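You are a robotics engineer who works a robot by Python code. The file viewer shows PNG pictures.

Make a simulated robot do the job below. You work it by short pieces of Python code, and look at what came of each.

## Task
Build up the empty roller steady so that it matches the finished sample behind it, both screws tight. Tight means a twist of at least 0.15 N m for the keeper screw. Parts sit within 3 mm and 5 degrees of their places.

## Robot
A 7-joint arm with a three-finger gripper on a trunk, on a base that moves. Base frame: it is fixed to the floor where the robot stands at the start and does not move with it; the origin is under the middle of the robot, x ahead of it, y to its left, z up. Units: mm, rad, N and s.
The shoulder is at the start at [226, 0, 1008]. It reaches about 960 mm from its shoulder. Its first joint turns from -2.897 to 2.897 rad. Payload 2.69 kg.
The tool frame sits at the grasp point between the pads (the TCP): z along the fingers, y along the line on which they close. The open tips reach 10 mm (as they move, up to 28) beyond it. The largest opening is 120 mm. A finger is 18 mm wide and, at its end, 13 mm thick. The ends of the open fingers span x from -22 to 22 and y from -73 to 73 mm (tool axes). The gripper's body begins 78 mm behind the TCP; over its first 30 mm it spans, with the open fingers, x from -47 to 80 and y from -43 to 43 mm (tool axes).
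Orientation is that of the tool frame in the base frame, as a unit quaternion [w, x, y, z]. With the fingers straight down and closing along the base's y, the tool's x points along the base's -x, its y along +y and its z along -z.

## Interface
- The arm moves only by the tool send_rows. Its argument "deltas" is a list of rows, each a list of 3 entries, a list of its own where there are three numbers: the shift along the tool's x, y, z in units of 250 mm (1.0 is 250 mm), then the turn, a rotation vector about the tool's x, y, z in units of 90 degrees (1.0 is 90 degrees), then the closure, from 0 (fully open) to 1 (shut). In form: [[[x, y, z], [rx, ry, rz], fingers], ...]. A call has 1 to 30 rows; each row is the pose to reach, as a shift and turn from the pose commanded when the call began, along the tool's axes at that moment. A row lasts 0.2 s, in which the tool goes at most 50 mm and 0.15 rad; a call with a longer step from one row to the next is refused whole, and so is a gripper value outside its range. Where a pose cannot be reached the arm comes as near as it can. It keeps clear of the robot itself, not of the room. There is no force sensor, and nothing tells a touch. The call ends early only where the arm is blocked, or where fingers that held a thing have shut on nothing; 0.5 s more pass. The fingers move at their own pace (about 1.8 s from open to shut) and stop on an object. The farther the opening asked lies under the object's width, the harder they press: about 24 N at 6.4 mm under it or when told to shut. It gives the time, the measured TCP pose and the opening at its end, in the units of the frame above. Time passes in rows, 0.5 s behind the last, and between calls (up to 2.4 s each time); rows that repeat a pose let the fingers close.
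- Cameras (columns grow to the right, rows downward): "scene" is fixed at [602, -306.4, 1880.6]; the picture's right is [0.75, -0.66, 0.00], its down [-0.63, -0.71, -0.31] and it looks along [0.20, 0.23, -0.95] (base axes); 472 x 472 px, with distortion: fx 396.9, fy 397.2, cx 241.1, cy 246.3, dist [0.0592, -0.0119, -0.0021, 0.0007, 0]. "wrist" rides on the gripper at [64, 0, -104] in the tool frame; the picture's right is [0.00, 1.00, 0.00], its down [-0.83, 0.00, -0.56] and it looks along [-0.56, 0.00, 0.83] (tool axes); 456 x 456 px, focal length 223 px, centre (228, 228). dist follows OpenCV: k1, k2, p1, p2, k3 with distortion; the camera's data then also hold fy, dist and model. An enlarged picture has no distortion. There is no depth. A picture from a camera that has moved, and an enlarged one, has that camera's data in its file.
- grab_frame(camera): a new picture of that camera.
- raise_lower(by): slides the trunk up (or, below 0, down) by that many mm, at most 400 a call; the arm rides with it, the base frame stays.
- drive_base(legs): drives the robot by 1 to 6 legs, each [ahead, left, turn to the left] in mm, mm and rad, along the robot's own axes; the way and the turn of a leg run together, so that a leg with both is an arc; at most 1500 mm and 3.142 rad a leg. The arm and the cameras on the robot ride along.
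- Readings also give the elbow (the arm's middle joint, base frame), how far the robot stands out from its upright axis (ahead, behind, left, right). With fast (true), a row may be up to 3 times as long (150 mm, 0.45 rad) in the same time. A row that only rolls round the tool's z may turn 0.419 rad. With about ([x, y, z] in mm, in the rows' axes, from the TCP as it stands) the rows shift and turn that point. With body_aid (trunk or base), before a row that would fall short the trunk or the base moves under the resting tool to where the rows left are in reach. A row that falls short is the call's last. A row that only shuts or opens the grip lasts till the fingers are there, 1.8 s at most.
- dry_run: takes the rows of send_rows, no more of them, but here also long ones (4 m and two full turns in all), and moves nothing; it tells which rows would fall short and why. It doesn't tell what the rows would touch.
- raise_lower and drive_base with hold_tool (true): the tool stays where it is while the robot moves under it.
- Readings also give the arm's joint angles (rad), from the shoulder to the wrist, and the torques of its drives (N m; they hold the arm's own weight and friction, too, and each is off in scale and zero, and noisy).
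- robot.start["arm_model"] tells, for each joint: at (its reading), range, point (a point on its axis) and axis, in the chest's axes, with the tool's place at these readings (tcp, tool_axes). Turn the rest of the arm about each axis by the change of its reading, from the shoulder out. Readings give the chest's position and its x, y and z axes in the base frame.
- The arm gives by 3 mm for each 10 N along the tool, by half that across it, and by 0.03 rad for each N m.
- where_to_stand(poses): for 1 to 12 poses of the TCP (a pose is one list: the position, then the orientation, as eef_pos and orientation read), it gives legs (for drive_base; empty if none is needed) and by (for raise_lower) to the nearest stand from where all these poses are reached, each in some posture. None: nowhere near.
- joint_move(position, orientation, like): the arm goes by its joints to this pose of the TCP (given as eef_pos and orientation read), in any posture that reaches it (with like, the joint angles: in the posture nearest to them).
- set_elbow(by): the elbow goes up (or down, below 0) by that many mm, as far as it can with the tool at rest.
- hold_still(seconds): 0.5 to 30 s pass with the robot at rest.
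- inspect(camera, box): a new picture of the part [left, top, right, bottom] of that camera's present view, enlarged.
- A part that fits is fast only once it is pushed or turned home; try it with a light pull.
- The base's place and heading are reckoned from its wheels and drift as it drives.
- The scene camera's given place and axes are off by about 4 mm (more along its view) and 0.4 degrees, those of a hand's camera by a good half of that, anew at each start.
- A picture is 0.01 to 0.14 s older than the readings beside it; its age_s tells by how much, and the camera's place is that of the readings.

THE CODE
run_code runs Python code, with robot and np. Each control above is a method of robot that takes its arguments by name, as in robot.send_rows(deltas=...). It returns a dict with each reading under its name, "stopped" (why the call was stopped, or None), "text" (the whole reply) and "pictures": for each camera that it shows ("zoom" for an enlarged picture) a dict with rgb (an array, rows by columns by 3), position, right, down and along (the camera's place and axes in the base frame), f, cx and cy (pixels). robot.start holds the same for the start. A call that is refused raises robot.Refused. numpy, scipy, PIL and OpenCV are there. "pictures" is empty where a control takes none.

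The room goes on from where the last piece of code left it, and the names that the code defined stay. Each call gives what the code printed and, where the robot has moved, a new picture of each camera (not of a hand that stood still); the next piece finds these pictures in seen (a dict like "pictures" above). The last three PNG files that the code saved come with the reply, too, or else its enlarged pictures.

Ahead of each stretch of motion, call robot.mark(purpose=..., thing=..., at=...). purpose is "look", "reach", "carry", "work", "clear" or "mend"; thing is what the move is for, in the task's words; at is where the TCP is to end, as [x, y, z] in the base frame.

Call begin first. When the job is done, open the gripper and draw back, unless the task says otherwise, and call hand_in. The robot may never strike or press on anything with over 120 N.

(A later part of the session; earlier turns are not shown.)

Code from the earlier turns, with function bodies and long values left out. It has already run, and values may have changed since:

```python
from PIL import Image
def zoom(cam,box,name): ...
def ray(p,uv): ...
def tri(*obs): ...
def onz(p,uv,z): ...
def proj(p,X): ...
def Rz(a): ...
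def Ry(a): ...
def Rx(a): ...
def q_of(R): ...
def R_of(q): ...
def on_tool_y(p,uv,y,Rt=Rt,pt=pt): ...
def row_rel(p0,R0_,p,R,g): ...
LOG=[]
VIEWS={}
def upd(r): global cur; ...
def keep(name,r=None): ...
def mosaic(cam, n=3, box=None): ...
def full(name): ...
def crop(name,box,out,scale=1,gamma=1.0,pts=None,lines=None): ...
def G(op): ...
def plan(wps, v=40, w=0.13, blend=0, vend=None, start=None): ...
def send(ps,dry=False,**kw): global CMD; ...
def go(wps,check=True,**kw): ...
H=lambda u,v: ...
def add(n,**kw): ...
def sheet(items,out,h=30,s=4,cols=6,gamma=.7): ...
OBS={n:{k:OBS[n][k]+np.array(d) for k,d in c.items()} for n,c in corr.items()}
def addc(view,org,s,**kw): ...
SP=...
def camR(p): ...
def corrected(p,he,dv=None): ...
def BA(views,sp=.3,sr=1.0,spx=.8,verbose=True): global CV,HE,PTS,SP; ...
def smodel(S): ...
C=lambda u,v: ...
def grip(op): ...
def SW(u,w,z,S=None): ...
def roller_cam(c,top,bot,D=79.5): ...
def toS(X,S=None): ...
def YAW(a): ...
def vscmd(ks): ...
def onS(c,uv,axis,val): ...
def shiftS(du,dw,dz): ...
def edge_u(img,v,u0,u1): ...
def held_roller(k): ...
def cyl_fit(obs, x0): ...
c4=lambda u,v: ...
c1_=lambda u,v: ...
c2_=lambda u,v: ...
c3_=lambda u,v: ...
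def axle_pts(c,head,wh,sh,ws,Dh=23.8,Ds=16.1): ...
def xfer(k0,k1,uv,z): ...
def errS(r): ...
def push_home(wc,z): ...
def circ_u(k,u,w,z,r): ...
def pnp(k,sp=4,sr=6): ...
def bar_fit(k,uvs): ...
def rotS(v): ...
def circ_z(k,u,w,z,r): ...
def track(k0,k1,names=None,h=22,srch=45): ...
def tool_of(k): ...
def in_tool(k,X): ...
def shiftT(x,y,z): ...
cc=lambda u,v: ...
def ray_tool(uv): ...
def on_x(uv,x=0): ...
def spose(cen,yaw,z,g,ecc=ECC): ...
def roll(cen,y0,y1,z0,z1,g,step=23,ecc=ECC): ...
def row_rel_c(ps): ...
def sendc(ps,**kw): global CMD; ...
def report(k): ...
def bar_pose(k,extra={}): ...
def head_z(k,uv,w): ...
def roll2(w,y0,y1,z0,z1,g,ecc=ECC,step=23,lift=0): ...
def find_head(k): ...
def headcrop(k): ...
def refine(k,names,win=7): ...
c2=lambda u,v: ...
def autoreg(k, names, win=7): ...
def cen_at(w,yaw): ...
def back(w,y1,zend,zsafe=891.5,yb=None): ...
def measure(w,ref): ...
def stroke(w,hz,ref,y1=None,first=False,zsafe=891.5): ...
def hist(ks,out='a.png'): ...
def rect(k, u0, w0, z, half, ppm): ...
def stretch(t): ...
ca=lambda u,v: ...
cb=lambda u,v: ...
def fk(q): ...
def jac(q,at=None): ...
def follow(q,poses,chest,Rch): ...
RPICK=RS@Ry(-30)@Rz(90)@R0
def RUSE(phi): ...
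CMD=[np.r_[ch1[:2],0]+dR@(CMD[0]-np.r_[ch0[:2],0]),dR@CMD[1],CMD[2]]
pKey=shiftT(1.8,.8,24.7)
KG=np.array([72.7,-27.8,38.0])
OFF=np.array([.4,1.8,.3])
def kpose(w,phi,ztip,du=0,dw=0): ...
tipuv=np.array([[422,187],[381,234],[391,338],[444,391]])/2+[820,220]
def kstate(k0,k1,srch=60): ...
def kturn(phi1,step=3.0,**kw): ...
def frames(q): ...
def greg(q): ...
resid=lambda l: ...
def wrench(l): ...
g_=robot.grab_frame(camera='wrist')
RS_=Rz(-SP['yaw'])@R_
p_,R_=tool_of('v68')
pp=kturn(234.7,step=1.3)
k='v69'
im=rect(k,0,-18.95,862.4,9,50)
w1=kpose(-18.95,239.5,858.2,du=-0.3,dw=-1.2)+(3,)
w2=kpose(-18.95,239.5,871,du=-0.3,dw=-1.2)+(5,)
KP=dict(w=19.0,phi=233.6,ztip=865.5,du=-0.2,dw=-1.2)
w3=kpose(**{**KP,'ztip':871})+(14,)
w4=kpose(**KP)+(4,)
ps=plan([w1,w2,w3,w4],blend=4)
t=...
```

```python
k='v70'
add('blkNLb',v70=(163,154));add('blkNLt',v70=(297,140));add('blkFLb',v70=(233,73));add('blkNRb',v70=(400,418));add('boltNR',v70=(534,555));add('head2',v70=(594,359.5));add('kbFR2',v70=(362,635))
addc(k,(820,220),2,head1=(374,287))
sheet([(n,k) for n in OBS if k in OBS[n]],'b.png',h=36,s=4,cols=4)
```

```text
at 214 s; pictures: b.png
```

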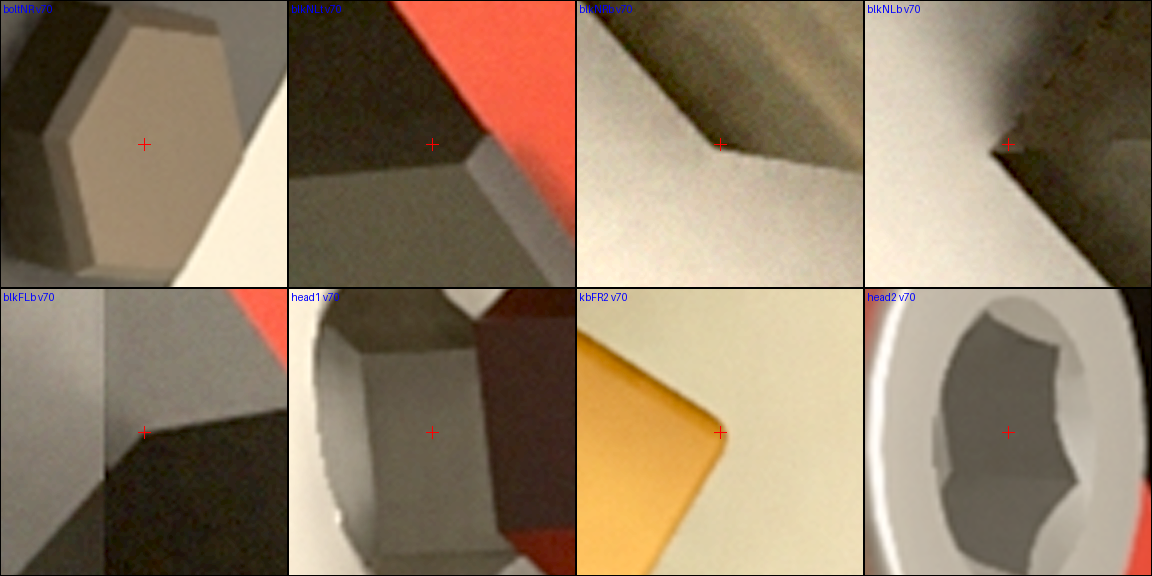

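```python
OBS['boltNR'][k]+=[2.8,1.2];OBS['blkNLt'][k]+=[8,4.5];OBS['blkNRb'][k]+=[-1,1.2];OBS['blkNLb'][k]+=[-4.8,2.2];OBS['kbFR2'][k]+=[1.8,.5];OBS['head2'][k]+=[1,1.2]
pnp(k);p_,R_=tool_of(k);RS_=Rz(-SP['yaw'])@R_
print('tip',toS(p_+R_@KG),'phi',np.degrees(np.arctan2(-RS_[1,0],-RS_[0,0]))%360)
def tipfit(k,tipuv,zs):
    c=CV[k]
    for z in zs:
        P=[]
        for uv in tipuv:
            d=np.array(c['along'])+np.array(c['right'])*(uv[0]-c['cx'])/c['f']+np.array(c['down'])*(uv[1]-c['cy'])/c['f']
            P.append(toS(c['position']+d*(z-c['position'][2])/d[2]))
        P=np.array(P);C=(P[0]+P[3])/2
        print(z,'centre',C,'in tool',in_tool(k,SW(*C)),'AC',np.linalg.norm(P[0]-P[3]).round(3),'ang',np.degrees(np.arctan2(*(P[3]-P[0])[[1,0]])).round(1))
tipfit('v63',tipuv,[867.86,868.2])
tipuv2=np.array([[441,184],[398,231],[408,337],[463,387.5]])/2+[820,220]
tipfit(k,tipuv2,[865.5,866,866.5,867])
a=rect(k,0,19,862.4,9,40);b=rect(k,0,-18.95,862.4,9,40)
Image.fromarray(np.hstack([stretch(a),stretch(b)])).save('a.png')
```

```text
v70 pnp rms 0.78 dv [-1.39 -0.34 -0.22  1.1  -0.08  2.45] worst [('head1', array([ 1.2, -1.7])), ('head2', array([-0.1,  1.5])), ('blkNLt', array([-1.2,  0.3]))]
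   cam vs cmd [  67.27   -0.85 -104.79] [  0.69 999.98  -5.6 ] [-553.59    5.04  832.78]
tip [  0.36  18.47 865.35] phi 233.8686008821877
867.86 centre [  1.   -18.21 867.86] in tool [ 72.67 -27.97  37.71] AC 6.936 ang -109.5
868.2 centre [  0.62 -18.1  868.2 ] in tool [ 72.64 -27.87  37.2 ] AC 6.911 ang -109.5
865.5 centre [  1.02  18.14 865.5 ] in tool [ 72.82 -27.31  38.56] AC 6.951 ang -126.2
866 centre [  0.53  18.45 866.  ] in tool [ 72.78 -27.17  37.81] AC 6.915 ang -126.2
866.5 centre [  0.03  18.76 866.5 ] in tool [ 72.74 -27.02  37.05] AC 6.878 ang -126.2
867 centre [ -0.46  19.07 867.  ] in tool [ 72.7  -26.88  36.3 ] AC 6.841 ang -126.2
at 214 s; pictures: a.png
```

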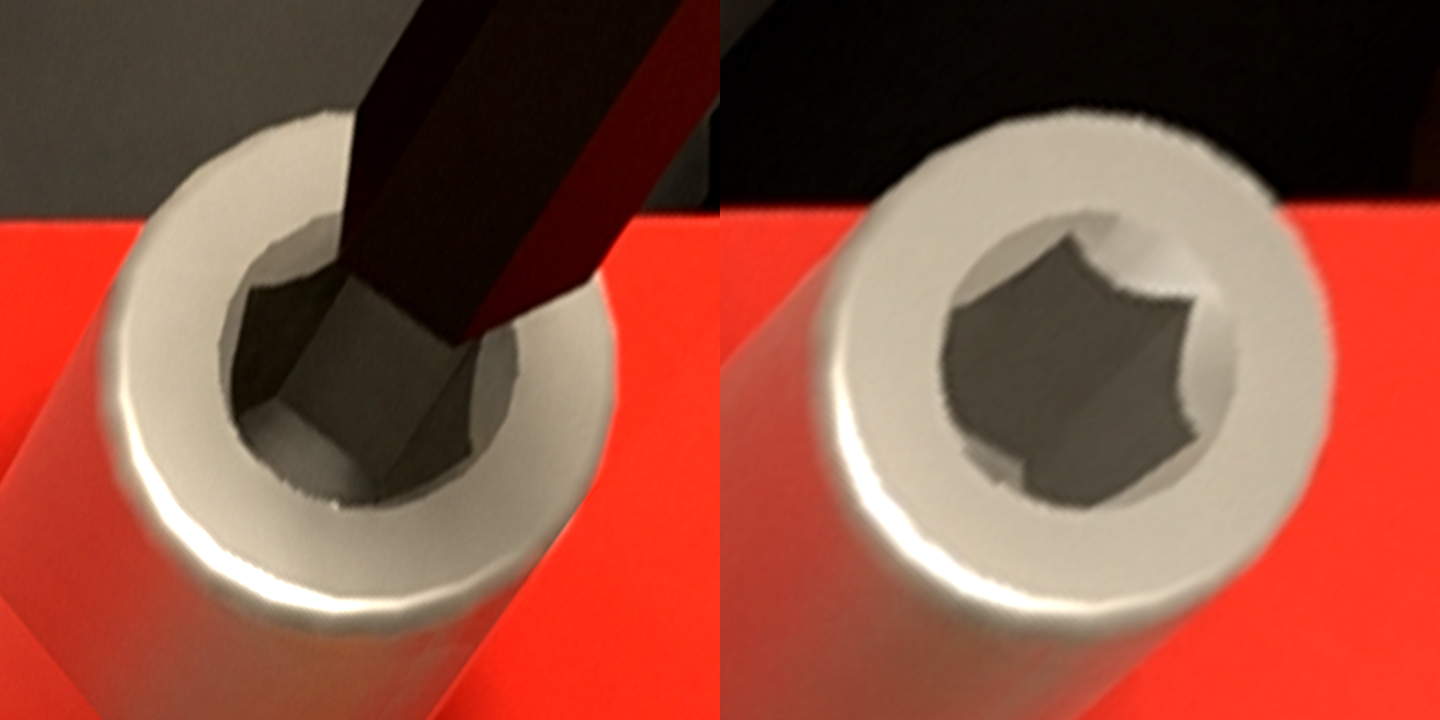

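```python
KG2=np.array([72.8,-27.25,38.25])
KP.update(du=-0.9,dw=-0.75,ztip=862.3,phi=233.2)
e=kpose(**KP)
robot.mark(purpose='carry',thing='hex key to the left keeper screw',at=[float(x) for x in e[0]])
r=go([e],v=2.5);wrench(LOG[-1])
kstate('v70','v71');k='v71';p_,R_=tool_of(k);print('tip2',toS(p_+R_@KG2))
crop(k,[820,220,1460,620],'a.png',2,0.6)
Image.fromarray(stretch(rect(k,0,19,862.4,9,50))).save('b.png')
```

```text
t 215.2 stopped None pos [769.2, -181.2, 903.5] ypr [-132.07    0.24   60.42] open 6.8
  q [-0.857, 1.004, 1.185, 2.166, 2.248, 1.171, -1.899] tau [-0.06, 14.77, -7.96, 3.61, 0.42, -1.47, 0.24] elbow [449.1, 209.2, 827.6] base [-5.0, 4.4, -0.014] chest [120.1, -1.1, 1008.3]
  err pos [ 1.24  2.2  -1.58] rot(mrad, base) [-1.82 -8.25  1.02] rows 3
res [-0.08 -0.39 -0.06  0.04 -0.04 -0.07  0.05] applied F [0.18 0.04 0.01] M [-0.02  0.   -0.12] sd Mz 0.13
v71 pnp rms 0.55 dv [-1.58 -0.31  0.23  1.47  0.23  2.48] worst [('boltNR', array([-1.2,  0.4])), ('blkNRb', array([ 0.8, -0.3])), ('blkNLb', array([0.6, 0.4]))]
   cam vs cmd [  67.89   -1.32 -104.12] [  0.41 999.98  -6.14] [-554.72    5.33  832.02]
tip [  0.27  19.02 861.47] bend [ -0.08  19.1  893.65] phi 233.3931479340228
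tip2 [  0.72  18.81 861.83]
at 215 s; pictures: scene, wrist, a.png, b.png
```

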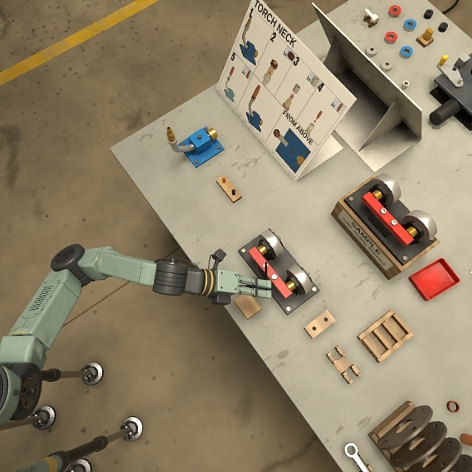

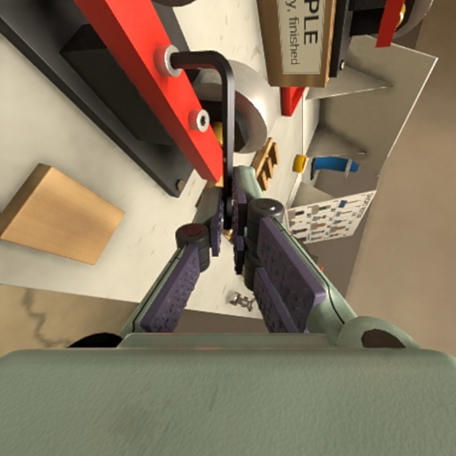

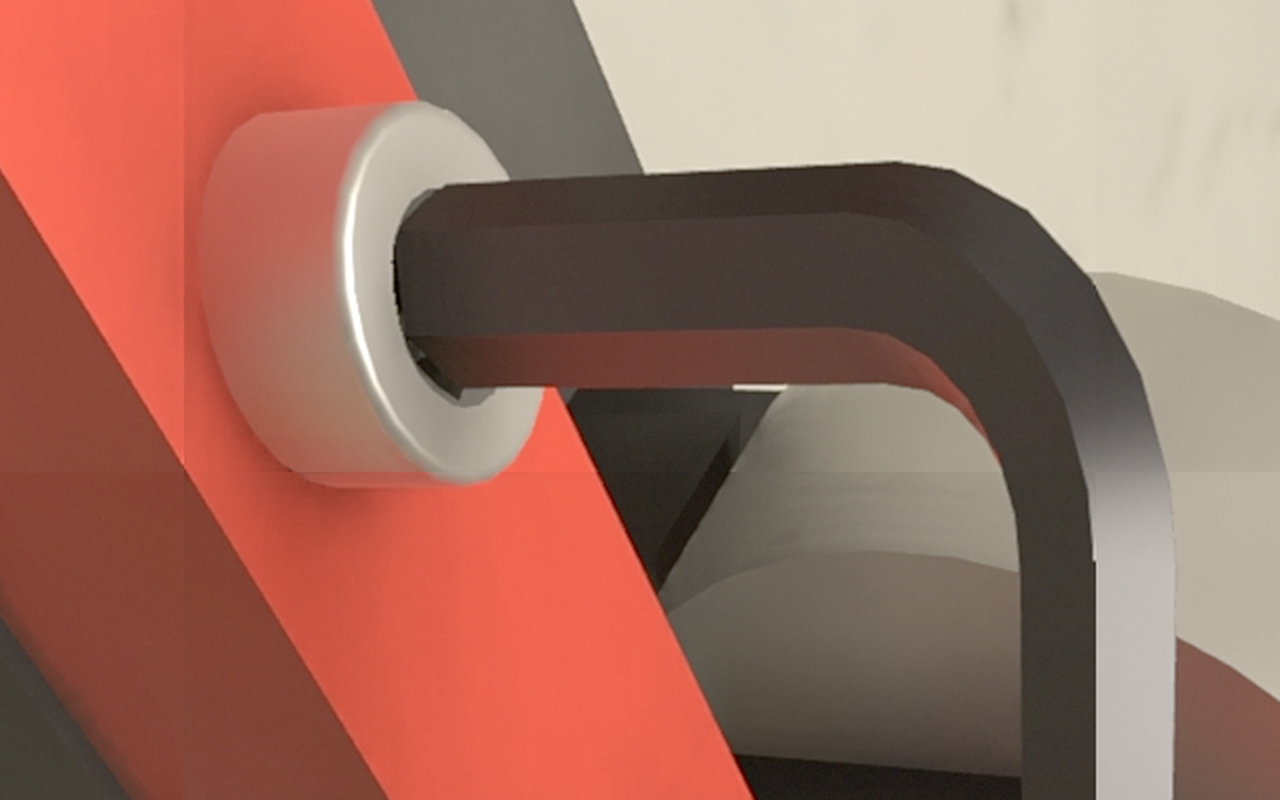

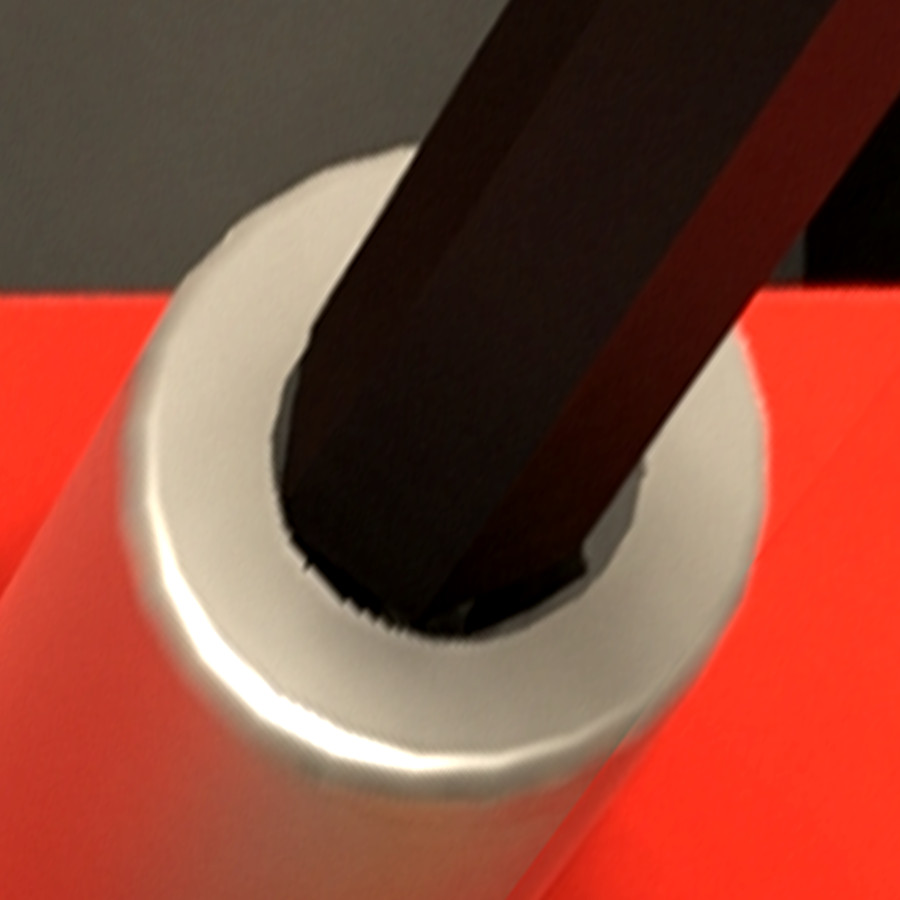

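```python
KP.update(du=-1.5,dw=-0.85,ztip=861.8);e1=kpose(**KP)
KP.update(ztip=860.3);e2=kpose(**KP)
KP.update(ztip=858.8);e3=kpose(**KP)
KP.update(ztip=857.9);e4=kpose(**KP)
robot.mark(purpose='work',thing='hex key into the left keeper screw',at=[float(x) for x in e4[0]])
r=send([e1,e2,e3,e4]);wrench(LOG[-1])
kstate('v71','v72');k='v72';p_,R_=tool_of(k);print('tip2',toS(p_+R_@KG2))
crop(k,[820,220,1460,620],'a.png',2,0.6)
Image.fromarray(stretch(rect(k,0,19,862.4,9,50))).save('b.png')
```

```text
t 216.4 stopped None pos [767.3, -183.4, 900.4] ypr [-132.18    0.36   60.3 ] open 6.8
  q [-0.864, 0.995, 1.194, 2.171, 2.255, 1.168, -1.892] tau [0.4, 13.88, -6.64, 4.62, -0.21, -1.33, 0.06] elbow [449.0, 208.3, 823.2] base [-4.9, 4.4, -0.014] chest [120.3, -1.0, 1008.2]
  err pos [-0.05  0.04 -0.28] rot(mrad, base) [ 1.08 -8.06 -0.86] rows 4
res [ 0.38 -1.14  1.22  0.97 -0.67  0.07 -0.13] applied F [-2.35 -0.81 -0.71] M [-0.04 -0.02 -0.07] sd Mz 0.13
v72 pnp rms 0.57 dv [-0.33 -0.98  0.08  0.83  0.63  3.21] worst [('boltNR', array([-1. ,  0.3])), ('blkNRb', array([ 1. , -0.2])), ('blkNLb', array([0.8, 0.4]))]
   cam vs cmd [  67.79   -0.47 -105.19] [ -2.94 999.96  -8.5 ] [-555.18    5.44  831.71]
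tip [ -0.59  19.01 858.62] bend [ -1.05  19.06 890.8 ] phi 233.27075889766678
tip2 [ -0.14  18.79 858.98]
at 216 s; pictures: scene, wrist, a.png, b.png
```

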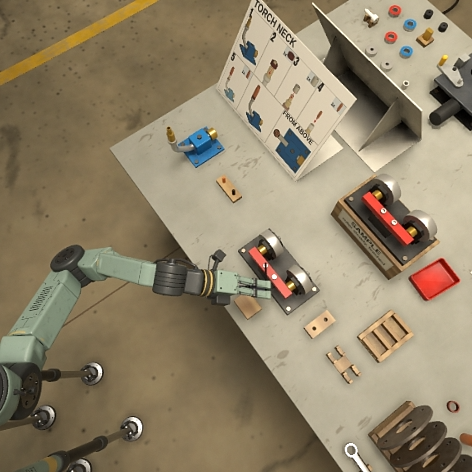

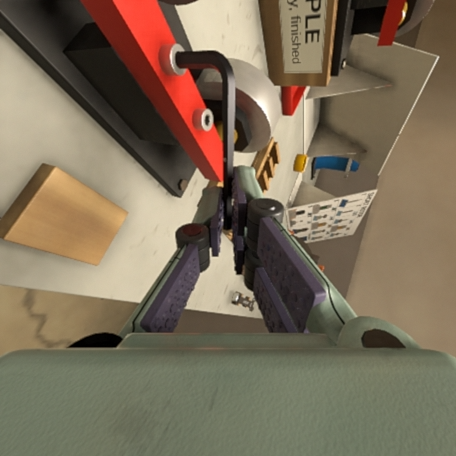

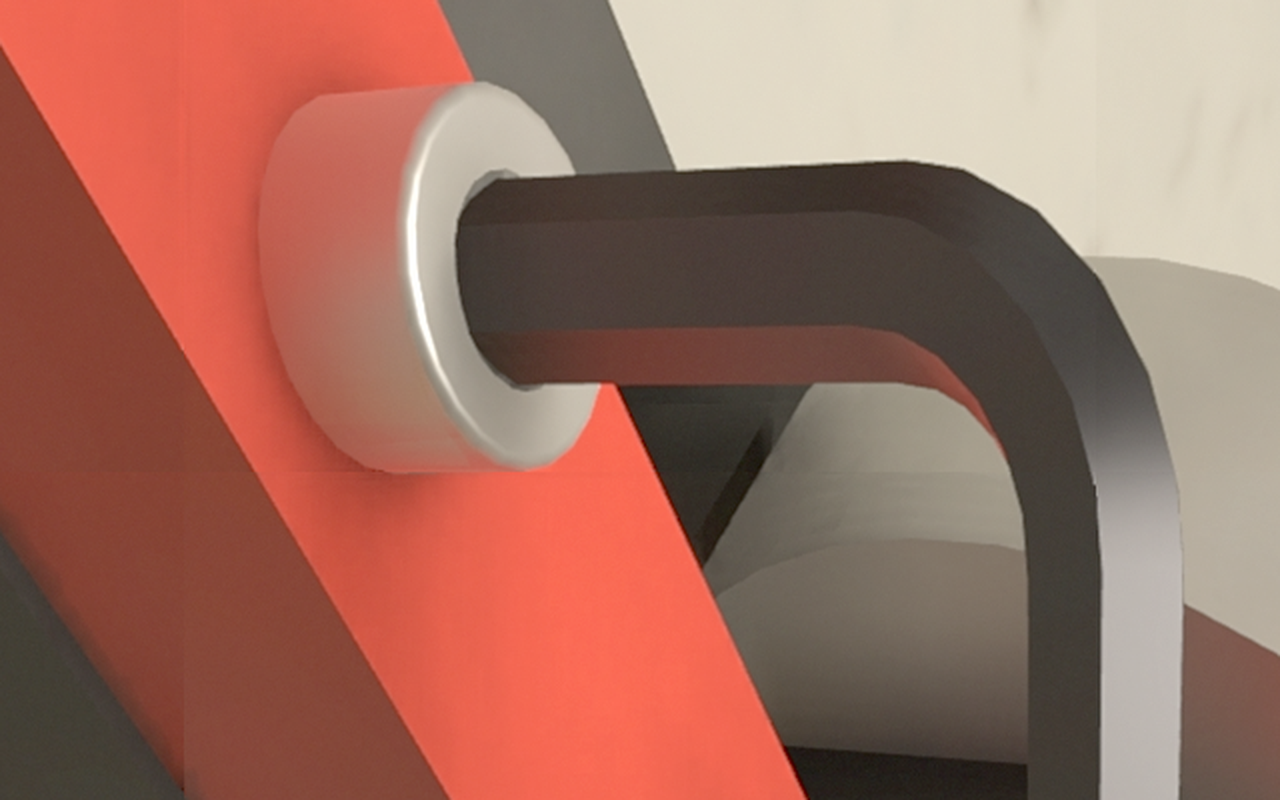

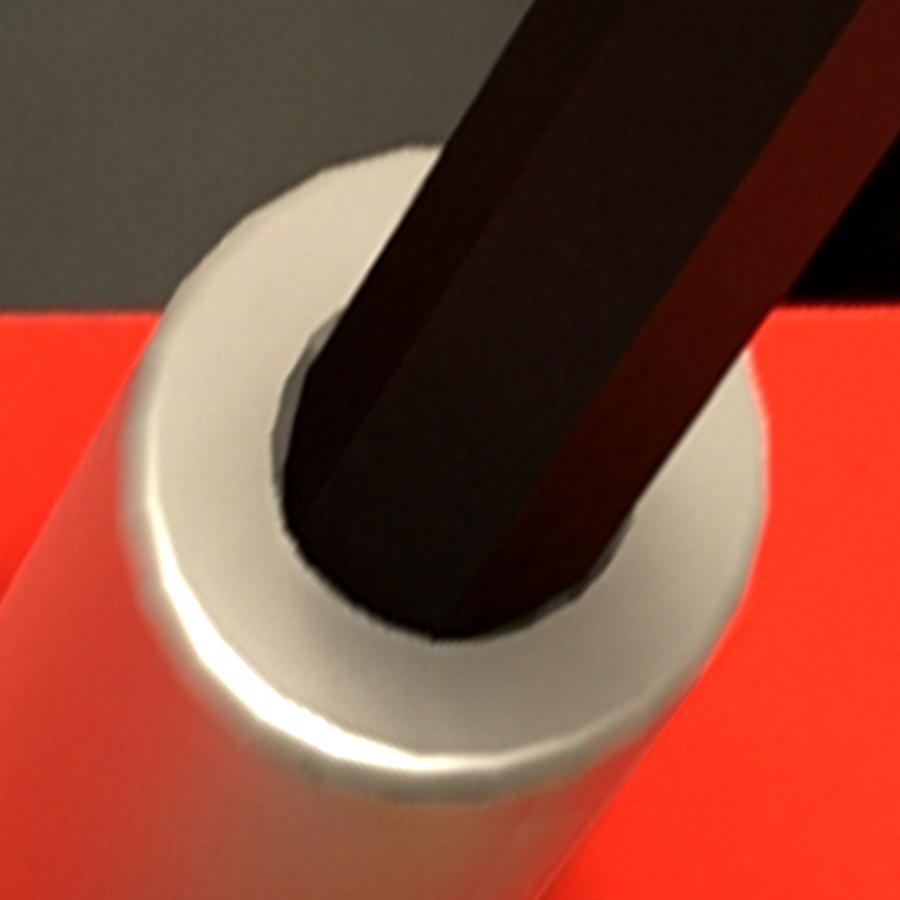

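```python
pp=kturn(217.2,ztip=857.5,du=-0.9,dw=-0.6)
robot.mark(purpose='work',thing='left keeper screw',at=[float(x) for x in pp[-1][0]])
r=send(pp);wrench(LOG[-1])
full('v73')
Image.fromarray(VIEWS['v73']['rgb']).resize((1368,1140),Image.LANCZOS).save('b.png')
crop('v73',[820,220,1460,620],'a.png',2,0.6)
```

```text
t 217.9 stopped None pos [759.2, -165.7, 899.4] ypr [-148.22    0.19   60.33] open 6.8
  q [-0.941, 1.028, 1.169, 2.058, 1.831, 1.091, -1.466] tau [-1.14, 15.67, -8.02, 3.34, -0.35, -0.42, 0.16] elbow [435.7, 232.3, 831.5] base [-5.0, 4.4, -0.014] chest [120.2, -1.3, 1007.8]
  err pos [ 0.14 -1.37 -0.88] rot(mrad, base) [-3.1  -5.83 -1.54] rows 6
res [-1.16  0.05  0.09 -0.15 -0.19  1.04 -0.03] applied F [-3.19  3.75 -0.91] M [ 0.01  0.01 -0.46] sd Mz 0.13
at 218 s; pictures: scene, wrist, b.png, a.png
```

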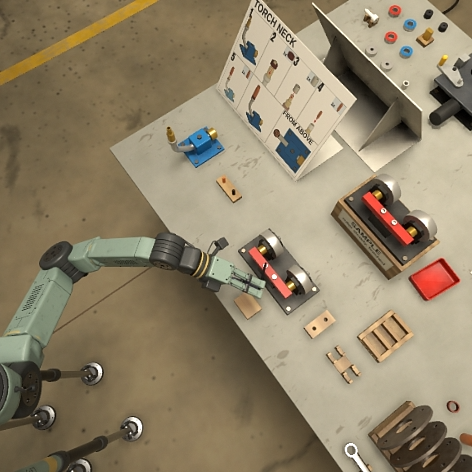

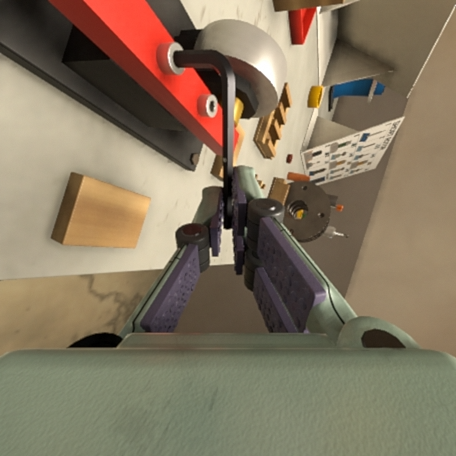

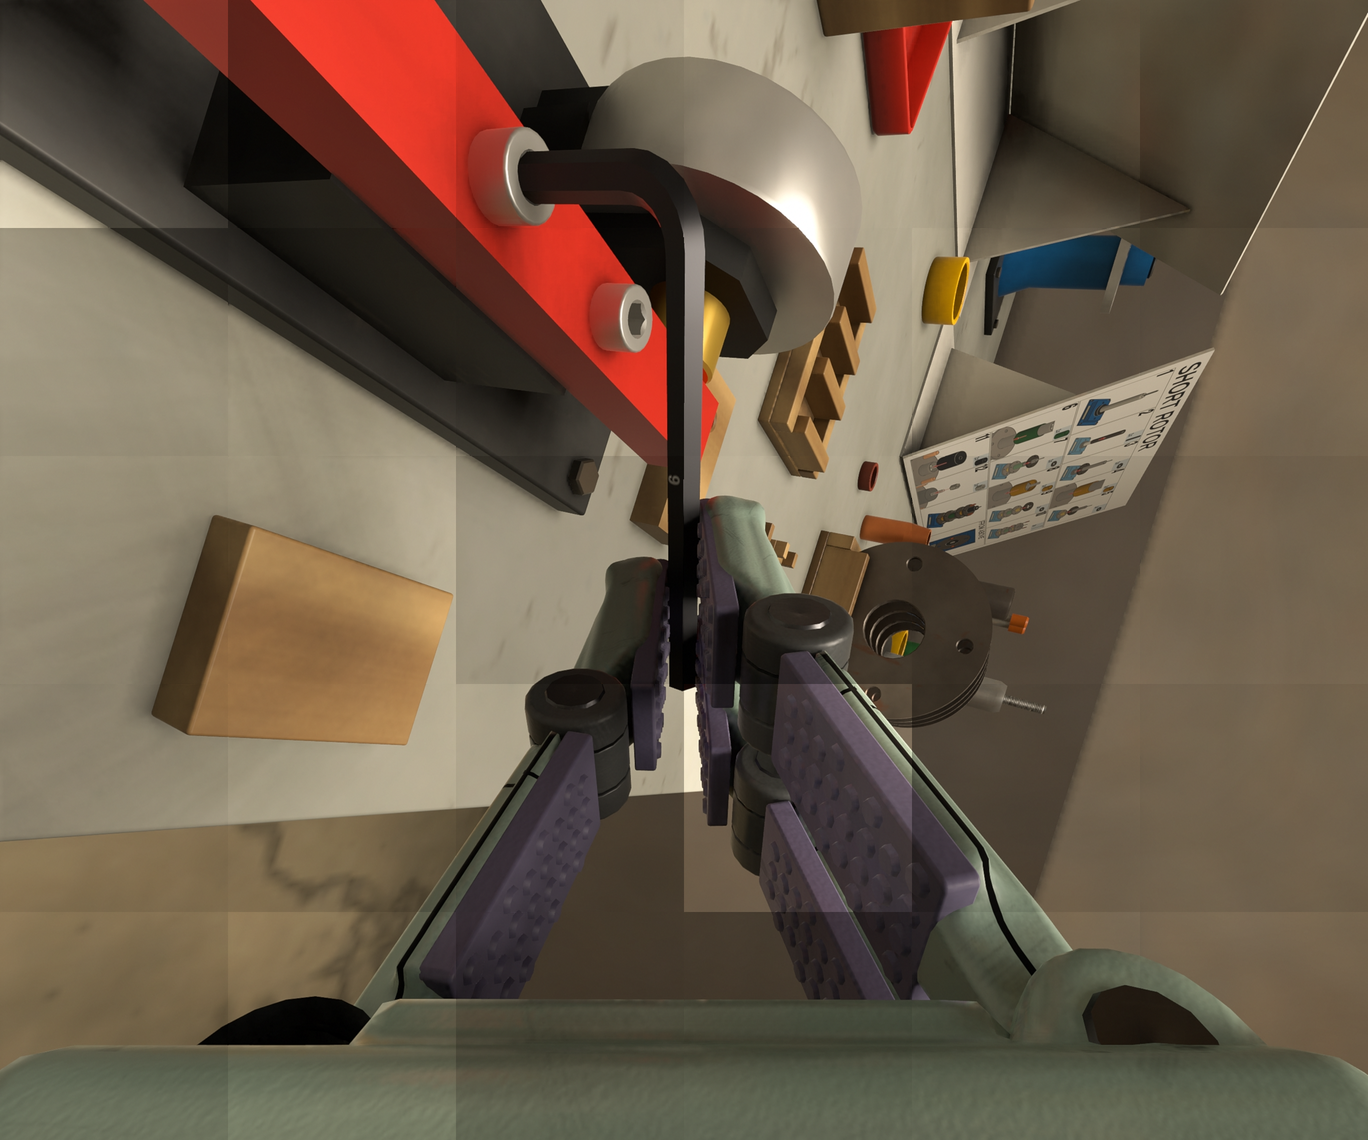

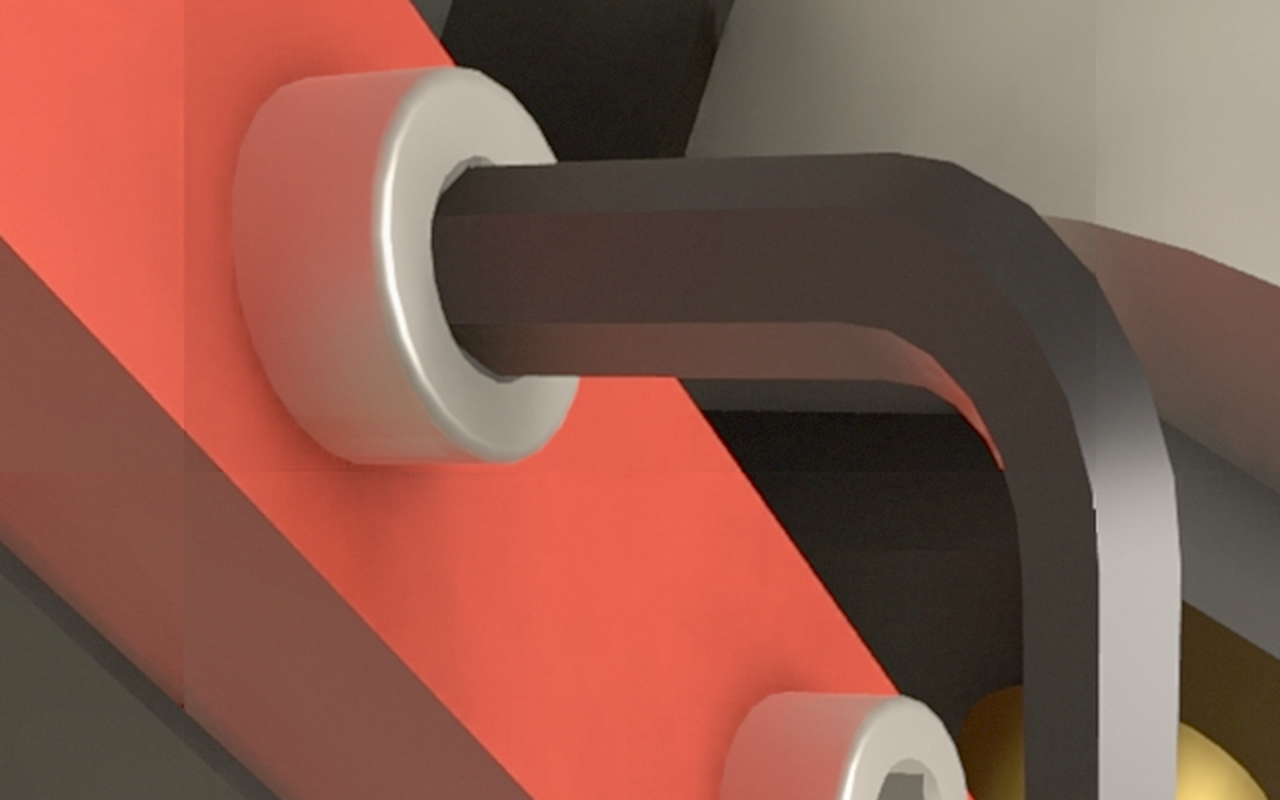

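```python
pp=kturn(214.7,step=1.3)
robot.mark(purpose='work',thing='left keeper screw',at=[float(x) for x in pp[-1][0]])
r=send(pp);wrench(LOG[-1])
full('v74')
Image.fromarray((255*(VIEWS['v74']['rgb']/255)**.6).astype(np.uint8)).resize((1368,1140),Image.LANCZOS).save('b.png')
crop('v74',[820,220,1460,620],'a.png',2,0.6)
```

```text
t 218.5 stopped None pos [759.8, -162.1, 899.5] ypr [-150.81   -0.23   60.32] open 6.8
  q [-0.944, 1.028, 1.159, 2.032, 1.763, 1.096, -1.393] tau [-1.66, 16.15, -8.1, 2.94, -0.31, -0.32, 0.18] elbow [432.6, 233.8, 832.3] base [-5.0, 4.4, -0.014] chest [120.3, -1.3, 1007.8]
  err pos [ 1.64 -0.92 -0.78] rot(mrad, base) [-6.92  0.76 -3.13] rows 2
res [-1.68  0.35  0.   -0.58 -0.05  1.14 -0.01] applied F [-2.81  4.57 -1.04] M [ 0.    0.02 -0.55] sd Mz 0.13
at 219 s; pictures: scene, wrist, b.png, a.png
```

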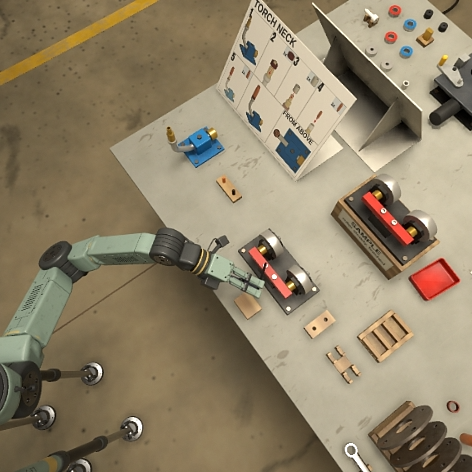

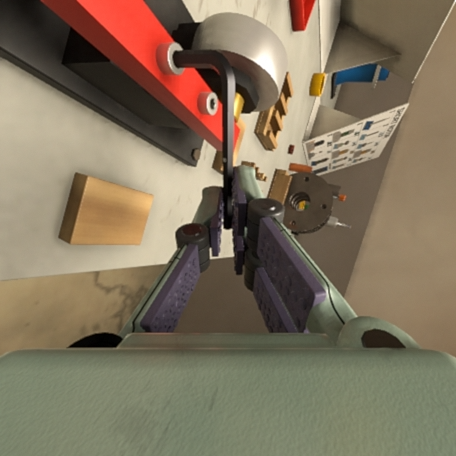

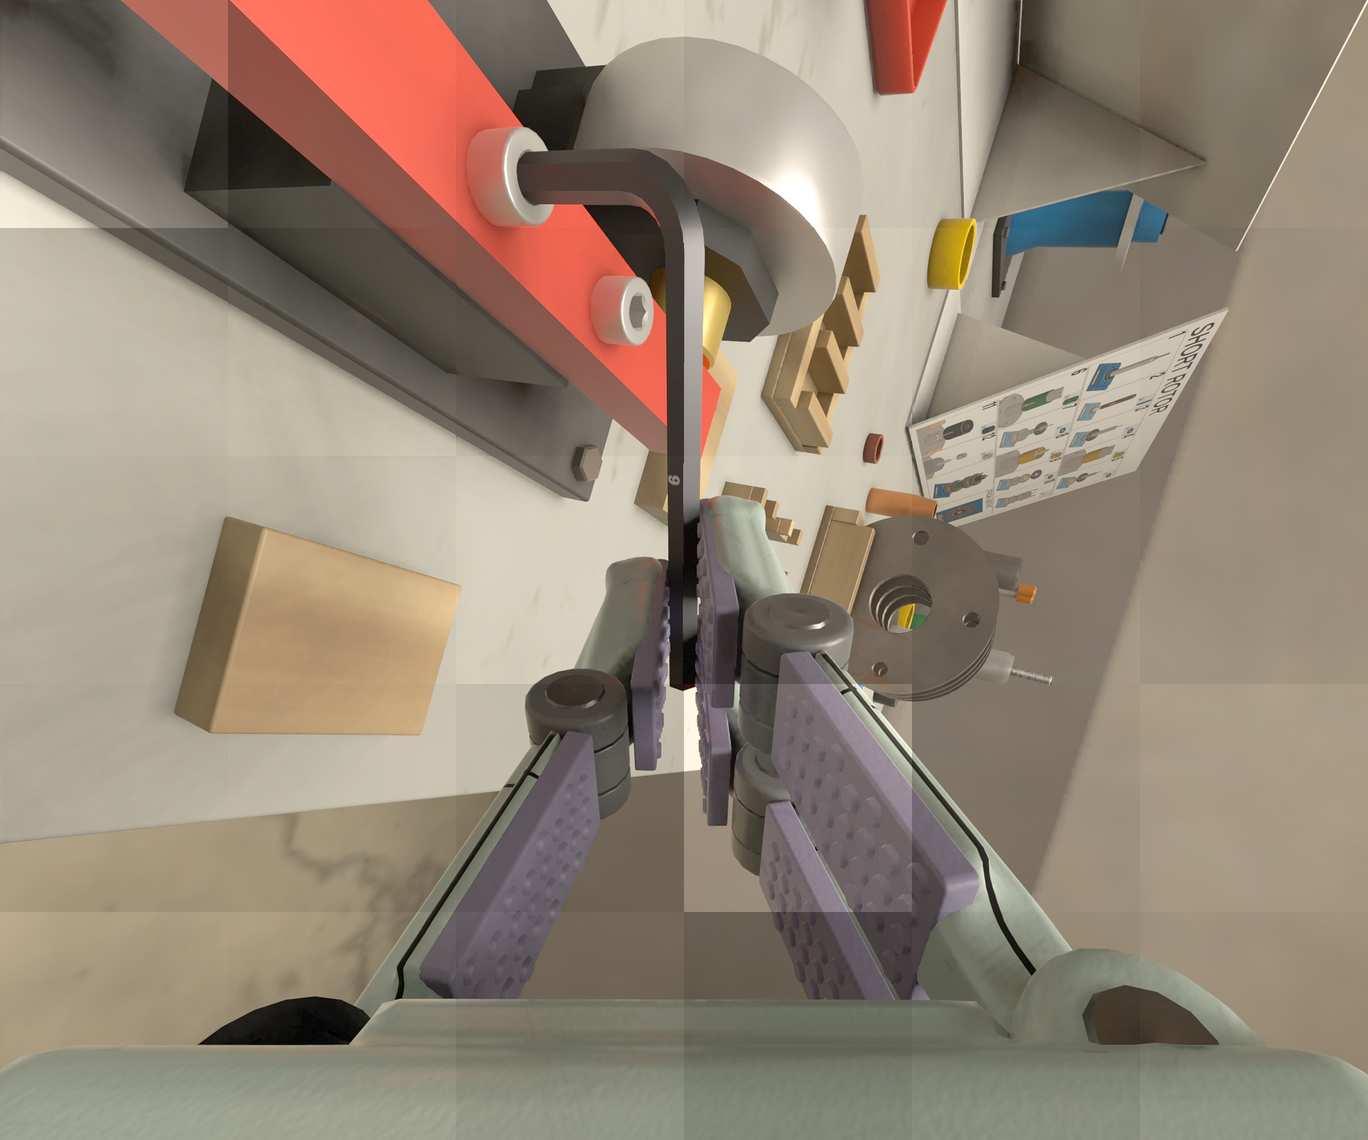

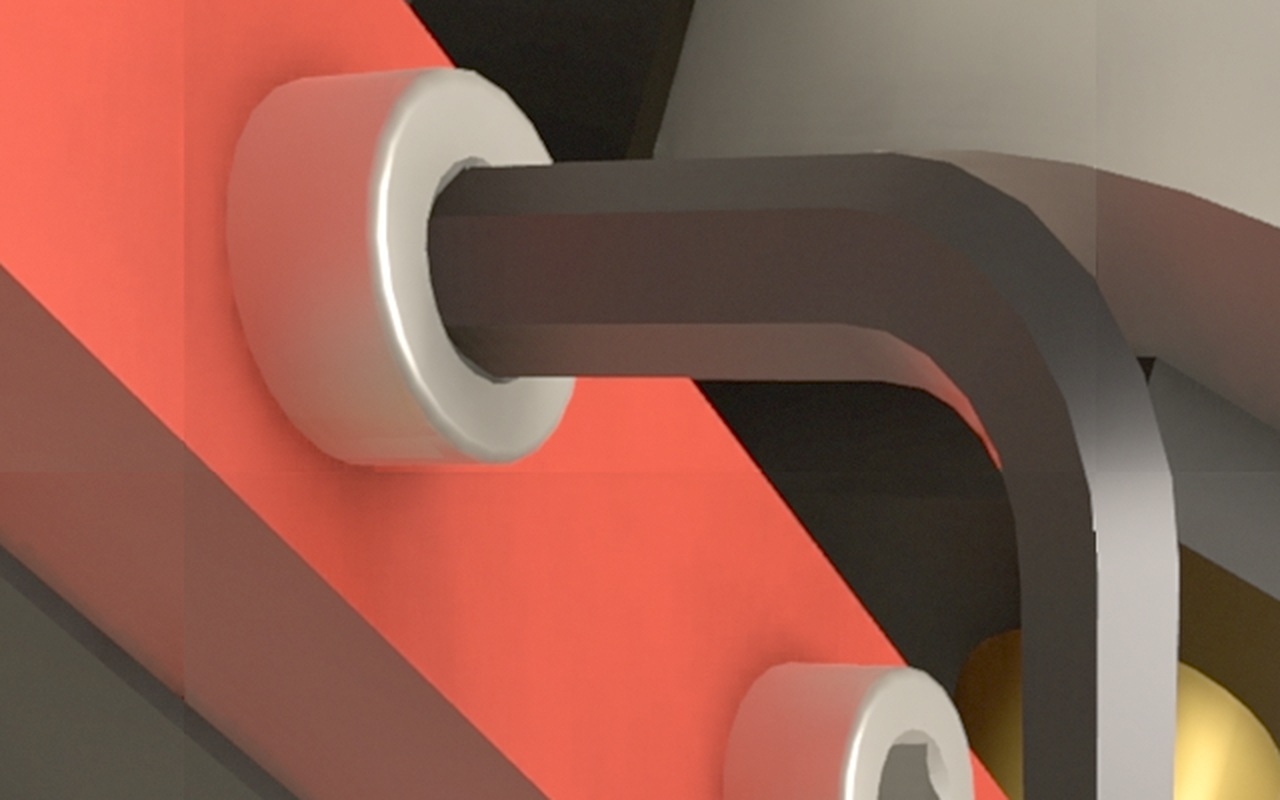

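```python
w1=kpose(19,219.7,858.2,du=-0.6,dw=-0.6)+(3,)
w2=kpose(19,219.7,868,du=-0.6,dw=-0.6)+(5,)
w3=kpose(19,219.7,892,du=-8,dw=-0.6)+(20,)
w4=(pKey+Rz(SP['yaw'])@np.array([-8,0,85.]),RPICK,1.0,30)
w5=(pKey+np.array([0,0,9.]),RPICK,1.0,30)
w6=(pKey+np.array([0,0,2.5]),RPICK,1.0,5)
ps=plan([w1,w2,w3,w4,w5,w6],blend=15,w=0.14)
print(len(ps))
pts=[KG2,[72.6,0,21.8],[22,20,28],[22,-20,28],[-22,20,28],[-22,-20,28],[22,45,-50],[22,-45,-50],[-22,45,-50],[-22,-45,-50]]+[[x,y,z] for x in(-47,80) for y in(-45,45) for z in(-78,-108,-160)]
boxes=[((-11,11),(-81,81),(780,855)),((-7,7),(-26,26),(780,863)),((29,75),(-103,103),(780,888)),((-22,92),(-114,114),(780,800)),((-117,-68),(-60,5),(780,796)),((-150,500),(-900,900),(700,781))]
def dist(P): return min(np.linalg.norm([max(b[i][0]-P[i],0,P[i]-b[i][1]) for i in range(3)]) for b in boxes)
for p in ps:
    d=[dist(toS(p[0]+p[1]@np.array(x,float))) for x in pts]
    print(np.round(toS(p[0]),1),np.round(toS(p[0]+p[1]@KG2)+OFF,1),'key',round(min(d[:2]),1),'hand',round(min(d[2:]),1))
sub=ps if len(ps)<=30 else [ps[int(i)] for i in np.linspace(0,len(ps)-1,30)]
print(robot.dry_run(deltas=row_rel_c(sub))['text'])
```

```text
29
[-71.3 -10.5 900.4] [ -0.4  18.1 858. ] key 0.0 hand 36.9
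[-70.1 -13.1 900.9] [ -0.3  18.2 858.4] key 0.0 hand 36.0
[-69.3 -14.8 902.8] [ -0.4  18.5 860.4] key 0.0 hand 36.2
[-69.1 -15.2 907.2] [ -0.3  18.1 864.8] key 1.5 hand 38.3
[-70.9 -15.2 916.2] [ -2.   18.1 873.8] key 10.5 hand 43.7
[-77.9 -13.2 930. ] [ -9.1  20.1 887.6] key 24.5 hand 57.4
[-80.1 -11.8 930.5] [ -6.7  18.7 893.9] key 30.6 hand 59.0
[-82.3 -10.2 930.3] [ -5.   16.5 899.4] key 36.1 hand 60.3
[-84.7  -8.3 929.4] [ -4.1  13.7 904. ] key 37.0 hand 61.5
[-87.4  -6.1 927.8] [ -4.1  10.5 907.6] key 38.7 hand 62.5
[-90.1  -3.8 926.1] [ -4.9   6.7 910.6] key 41.0 hand 63.6
[-92.8  -1.5 924.3] [ -6.6   2.3 913.1] key 43.7 hand 64.8
[-95.6   0.8 922.6] [ -9.   -2.5 915. ] key 46.8 hand 66.1
[-98.3   3.1 920.8] [-12.3  -7.6 916.2] key 50.2 hand 67.5
[-101.     5.4  919.1] [-16.4 -12.9 916.6] key 53.8 hand 69.1
[-103.8    7.7  917.3] [-21.3 -18.1 916.3] key 55.0 hand 70.8
[-106.5   10.   915.6] [-26.9 -23.2 915.1] key 55.7 hand 72.7
[-109.2   12.2  913.8] [-33.1 -28.1 913.2] key 56.6 hand 74.7
[-112.    14.5  912.1] [-40.1 -32.5 910.4] key 58.4 hand 76.9
[-114.7   16.8  910.3] [-47.5 -36.4 906.9] key 61.0 hand 79.3
[-117.4   19.1  908.5] [-55.3 -39.6 902.5] key 64.4 hand 79.2
[-119.7   21.1  906.5] [-63.2 -42.4 897.2] key 67.2 hand 79.8
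[-121.6   22.8  904.2] [-70.8 -44.6 891. ] key 70.0 hand 77.3
[-123.1   24.2  901.6] [-78.2 -46.1 883.8] key 73.4 hand 72.6
[-124.3   26.7  882.4] [-81.2 -44.3 863.2] key 66.9 hand 53.2
[-121.2   26.7  852.9] [-78.1 -44.3 833.7] key 37.4 hand 23.9
[-118.8   26.7  828.2] [-75.6 -44.3 809. ] key 12.7 hand 5.1
[-118.5   26.7  822.3] [-75.4 -44.3 803.1] key 6.8 hand 4.8
[-118.5   26.7  820.3] [-75.4 -44.3 801.1] key 4.8 hand 4.8
every row is in reach
at 219 s; pictures: scene, wrist
```

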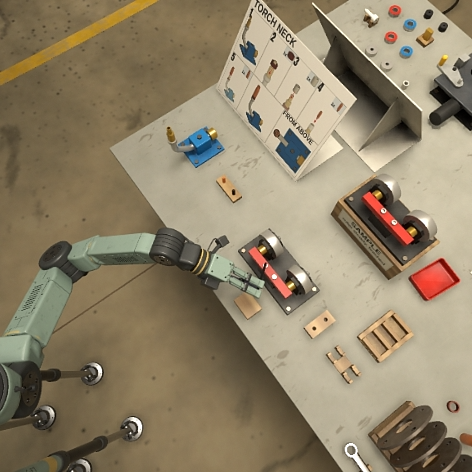

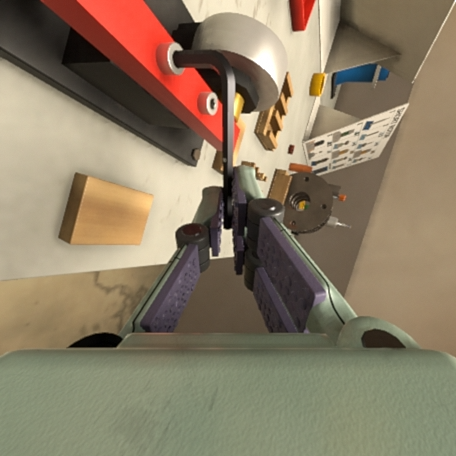

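```python
robot.mark(purpose='carry',thing='hex key back to its block',at=[float(x) for x in pKey])
r=sendc(ps);wrench(LOG[-1])
full('v75')
a=VIEWS['v62']['rgb'][0:1700,700:1900];b=VIEWS['v75']['rgb'][0:1700,700:1900]
Image.fromarray((255*(np.hstack([a,b])/255)**.7).astype(np.uint8)).resize((1560,1105),Image.LANCZOS).save('a.png')
print([n for n in OBS if 'v62' in OBS[n]],[n for n in OBS if 'v61' in OBS[n]])
```

```text
t 224.6 stopped None pos [716.3, -121.7, 820.5] ypr [ 84.45   0.02 -30.04] open 6.8
  q [-0.822, 1.587, 1.534, 2.183, 2.04, 1.443, 0.265] tau [-0.35, 15.32, -9.33, -0.35, 0.78, -0.37, 0.22] elbow [496.6, 235.3, 1014.8] base [-5.0, 4.4, -0.014] chest [120.1, -1.1, 1007.9]
  errS [ 1.26 -0.44  0.22] rot(mrad, base) [-0.46 -0.69 -3.79] rows 29
res [-0.37 -0.71  0.1   0.06  0.06 -0.06  0.05] applied F [ 0.45 -0.05 -0.41] M [-0.03 -0.01 -0.09] sd Mz 0.08
[] ['blkNRb', 'blkNLb', 'L1ob', 'keyTipR', 'keyTipL', 'kdot', 'keyEndN', 'keyEndF', 'kbFR2', 'kbFL2', 'kbNL']
at 225 s; pictures: scene, wrist, a.png
```

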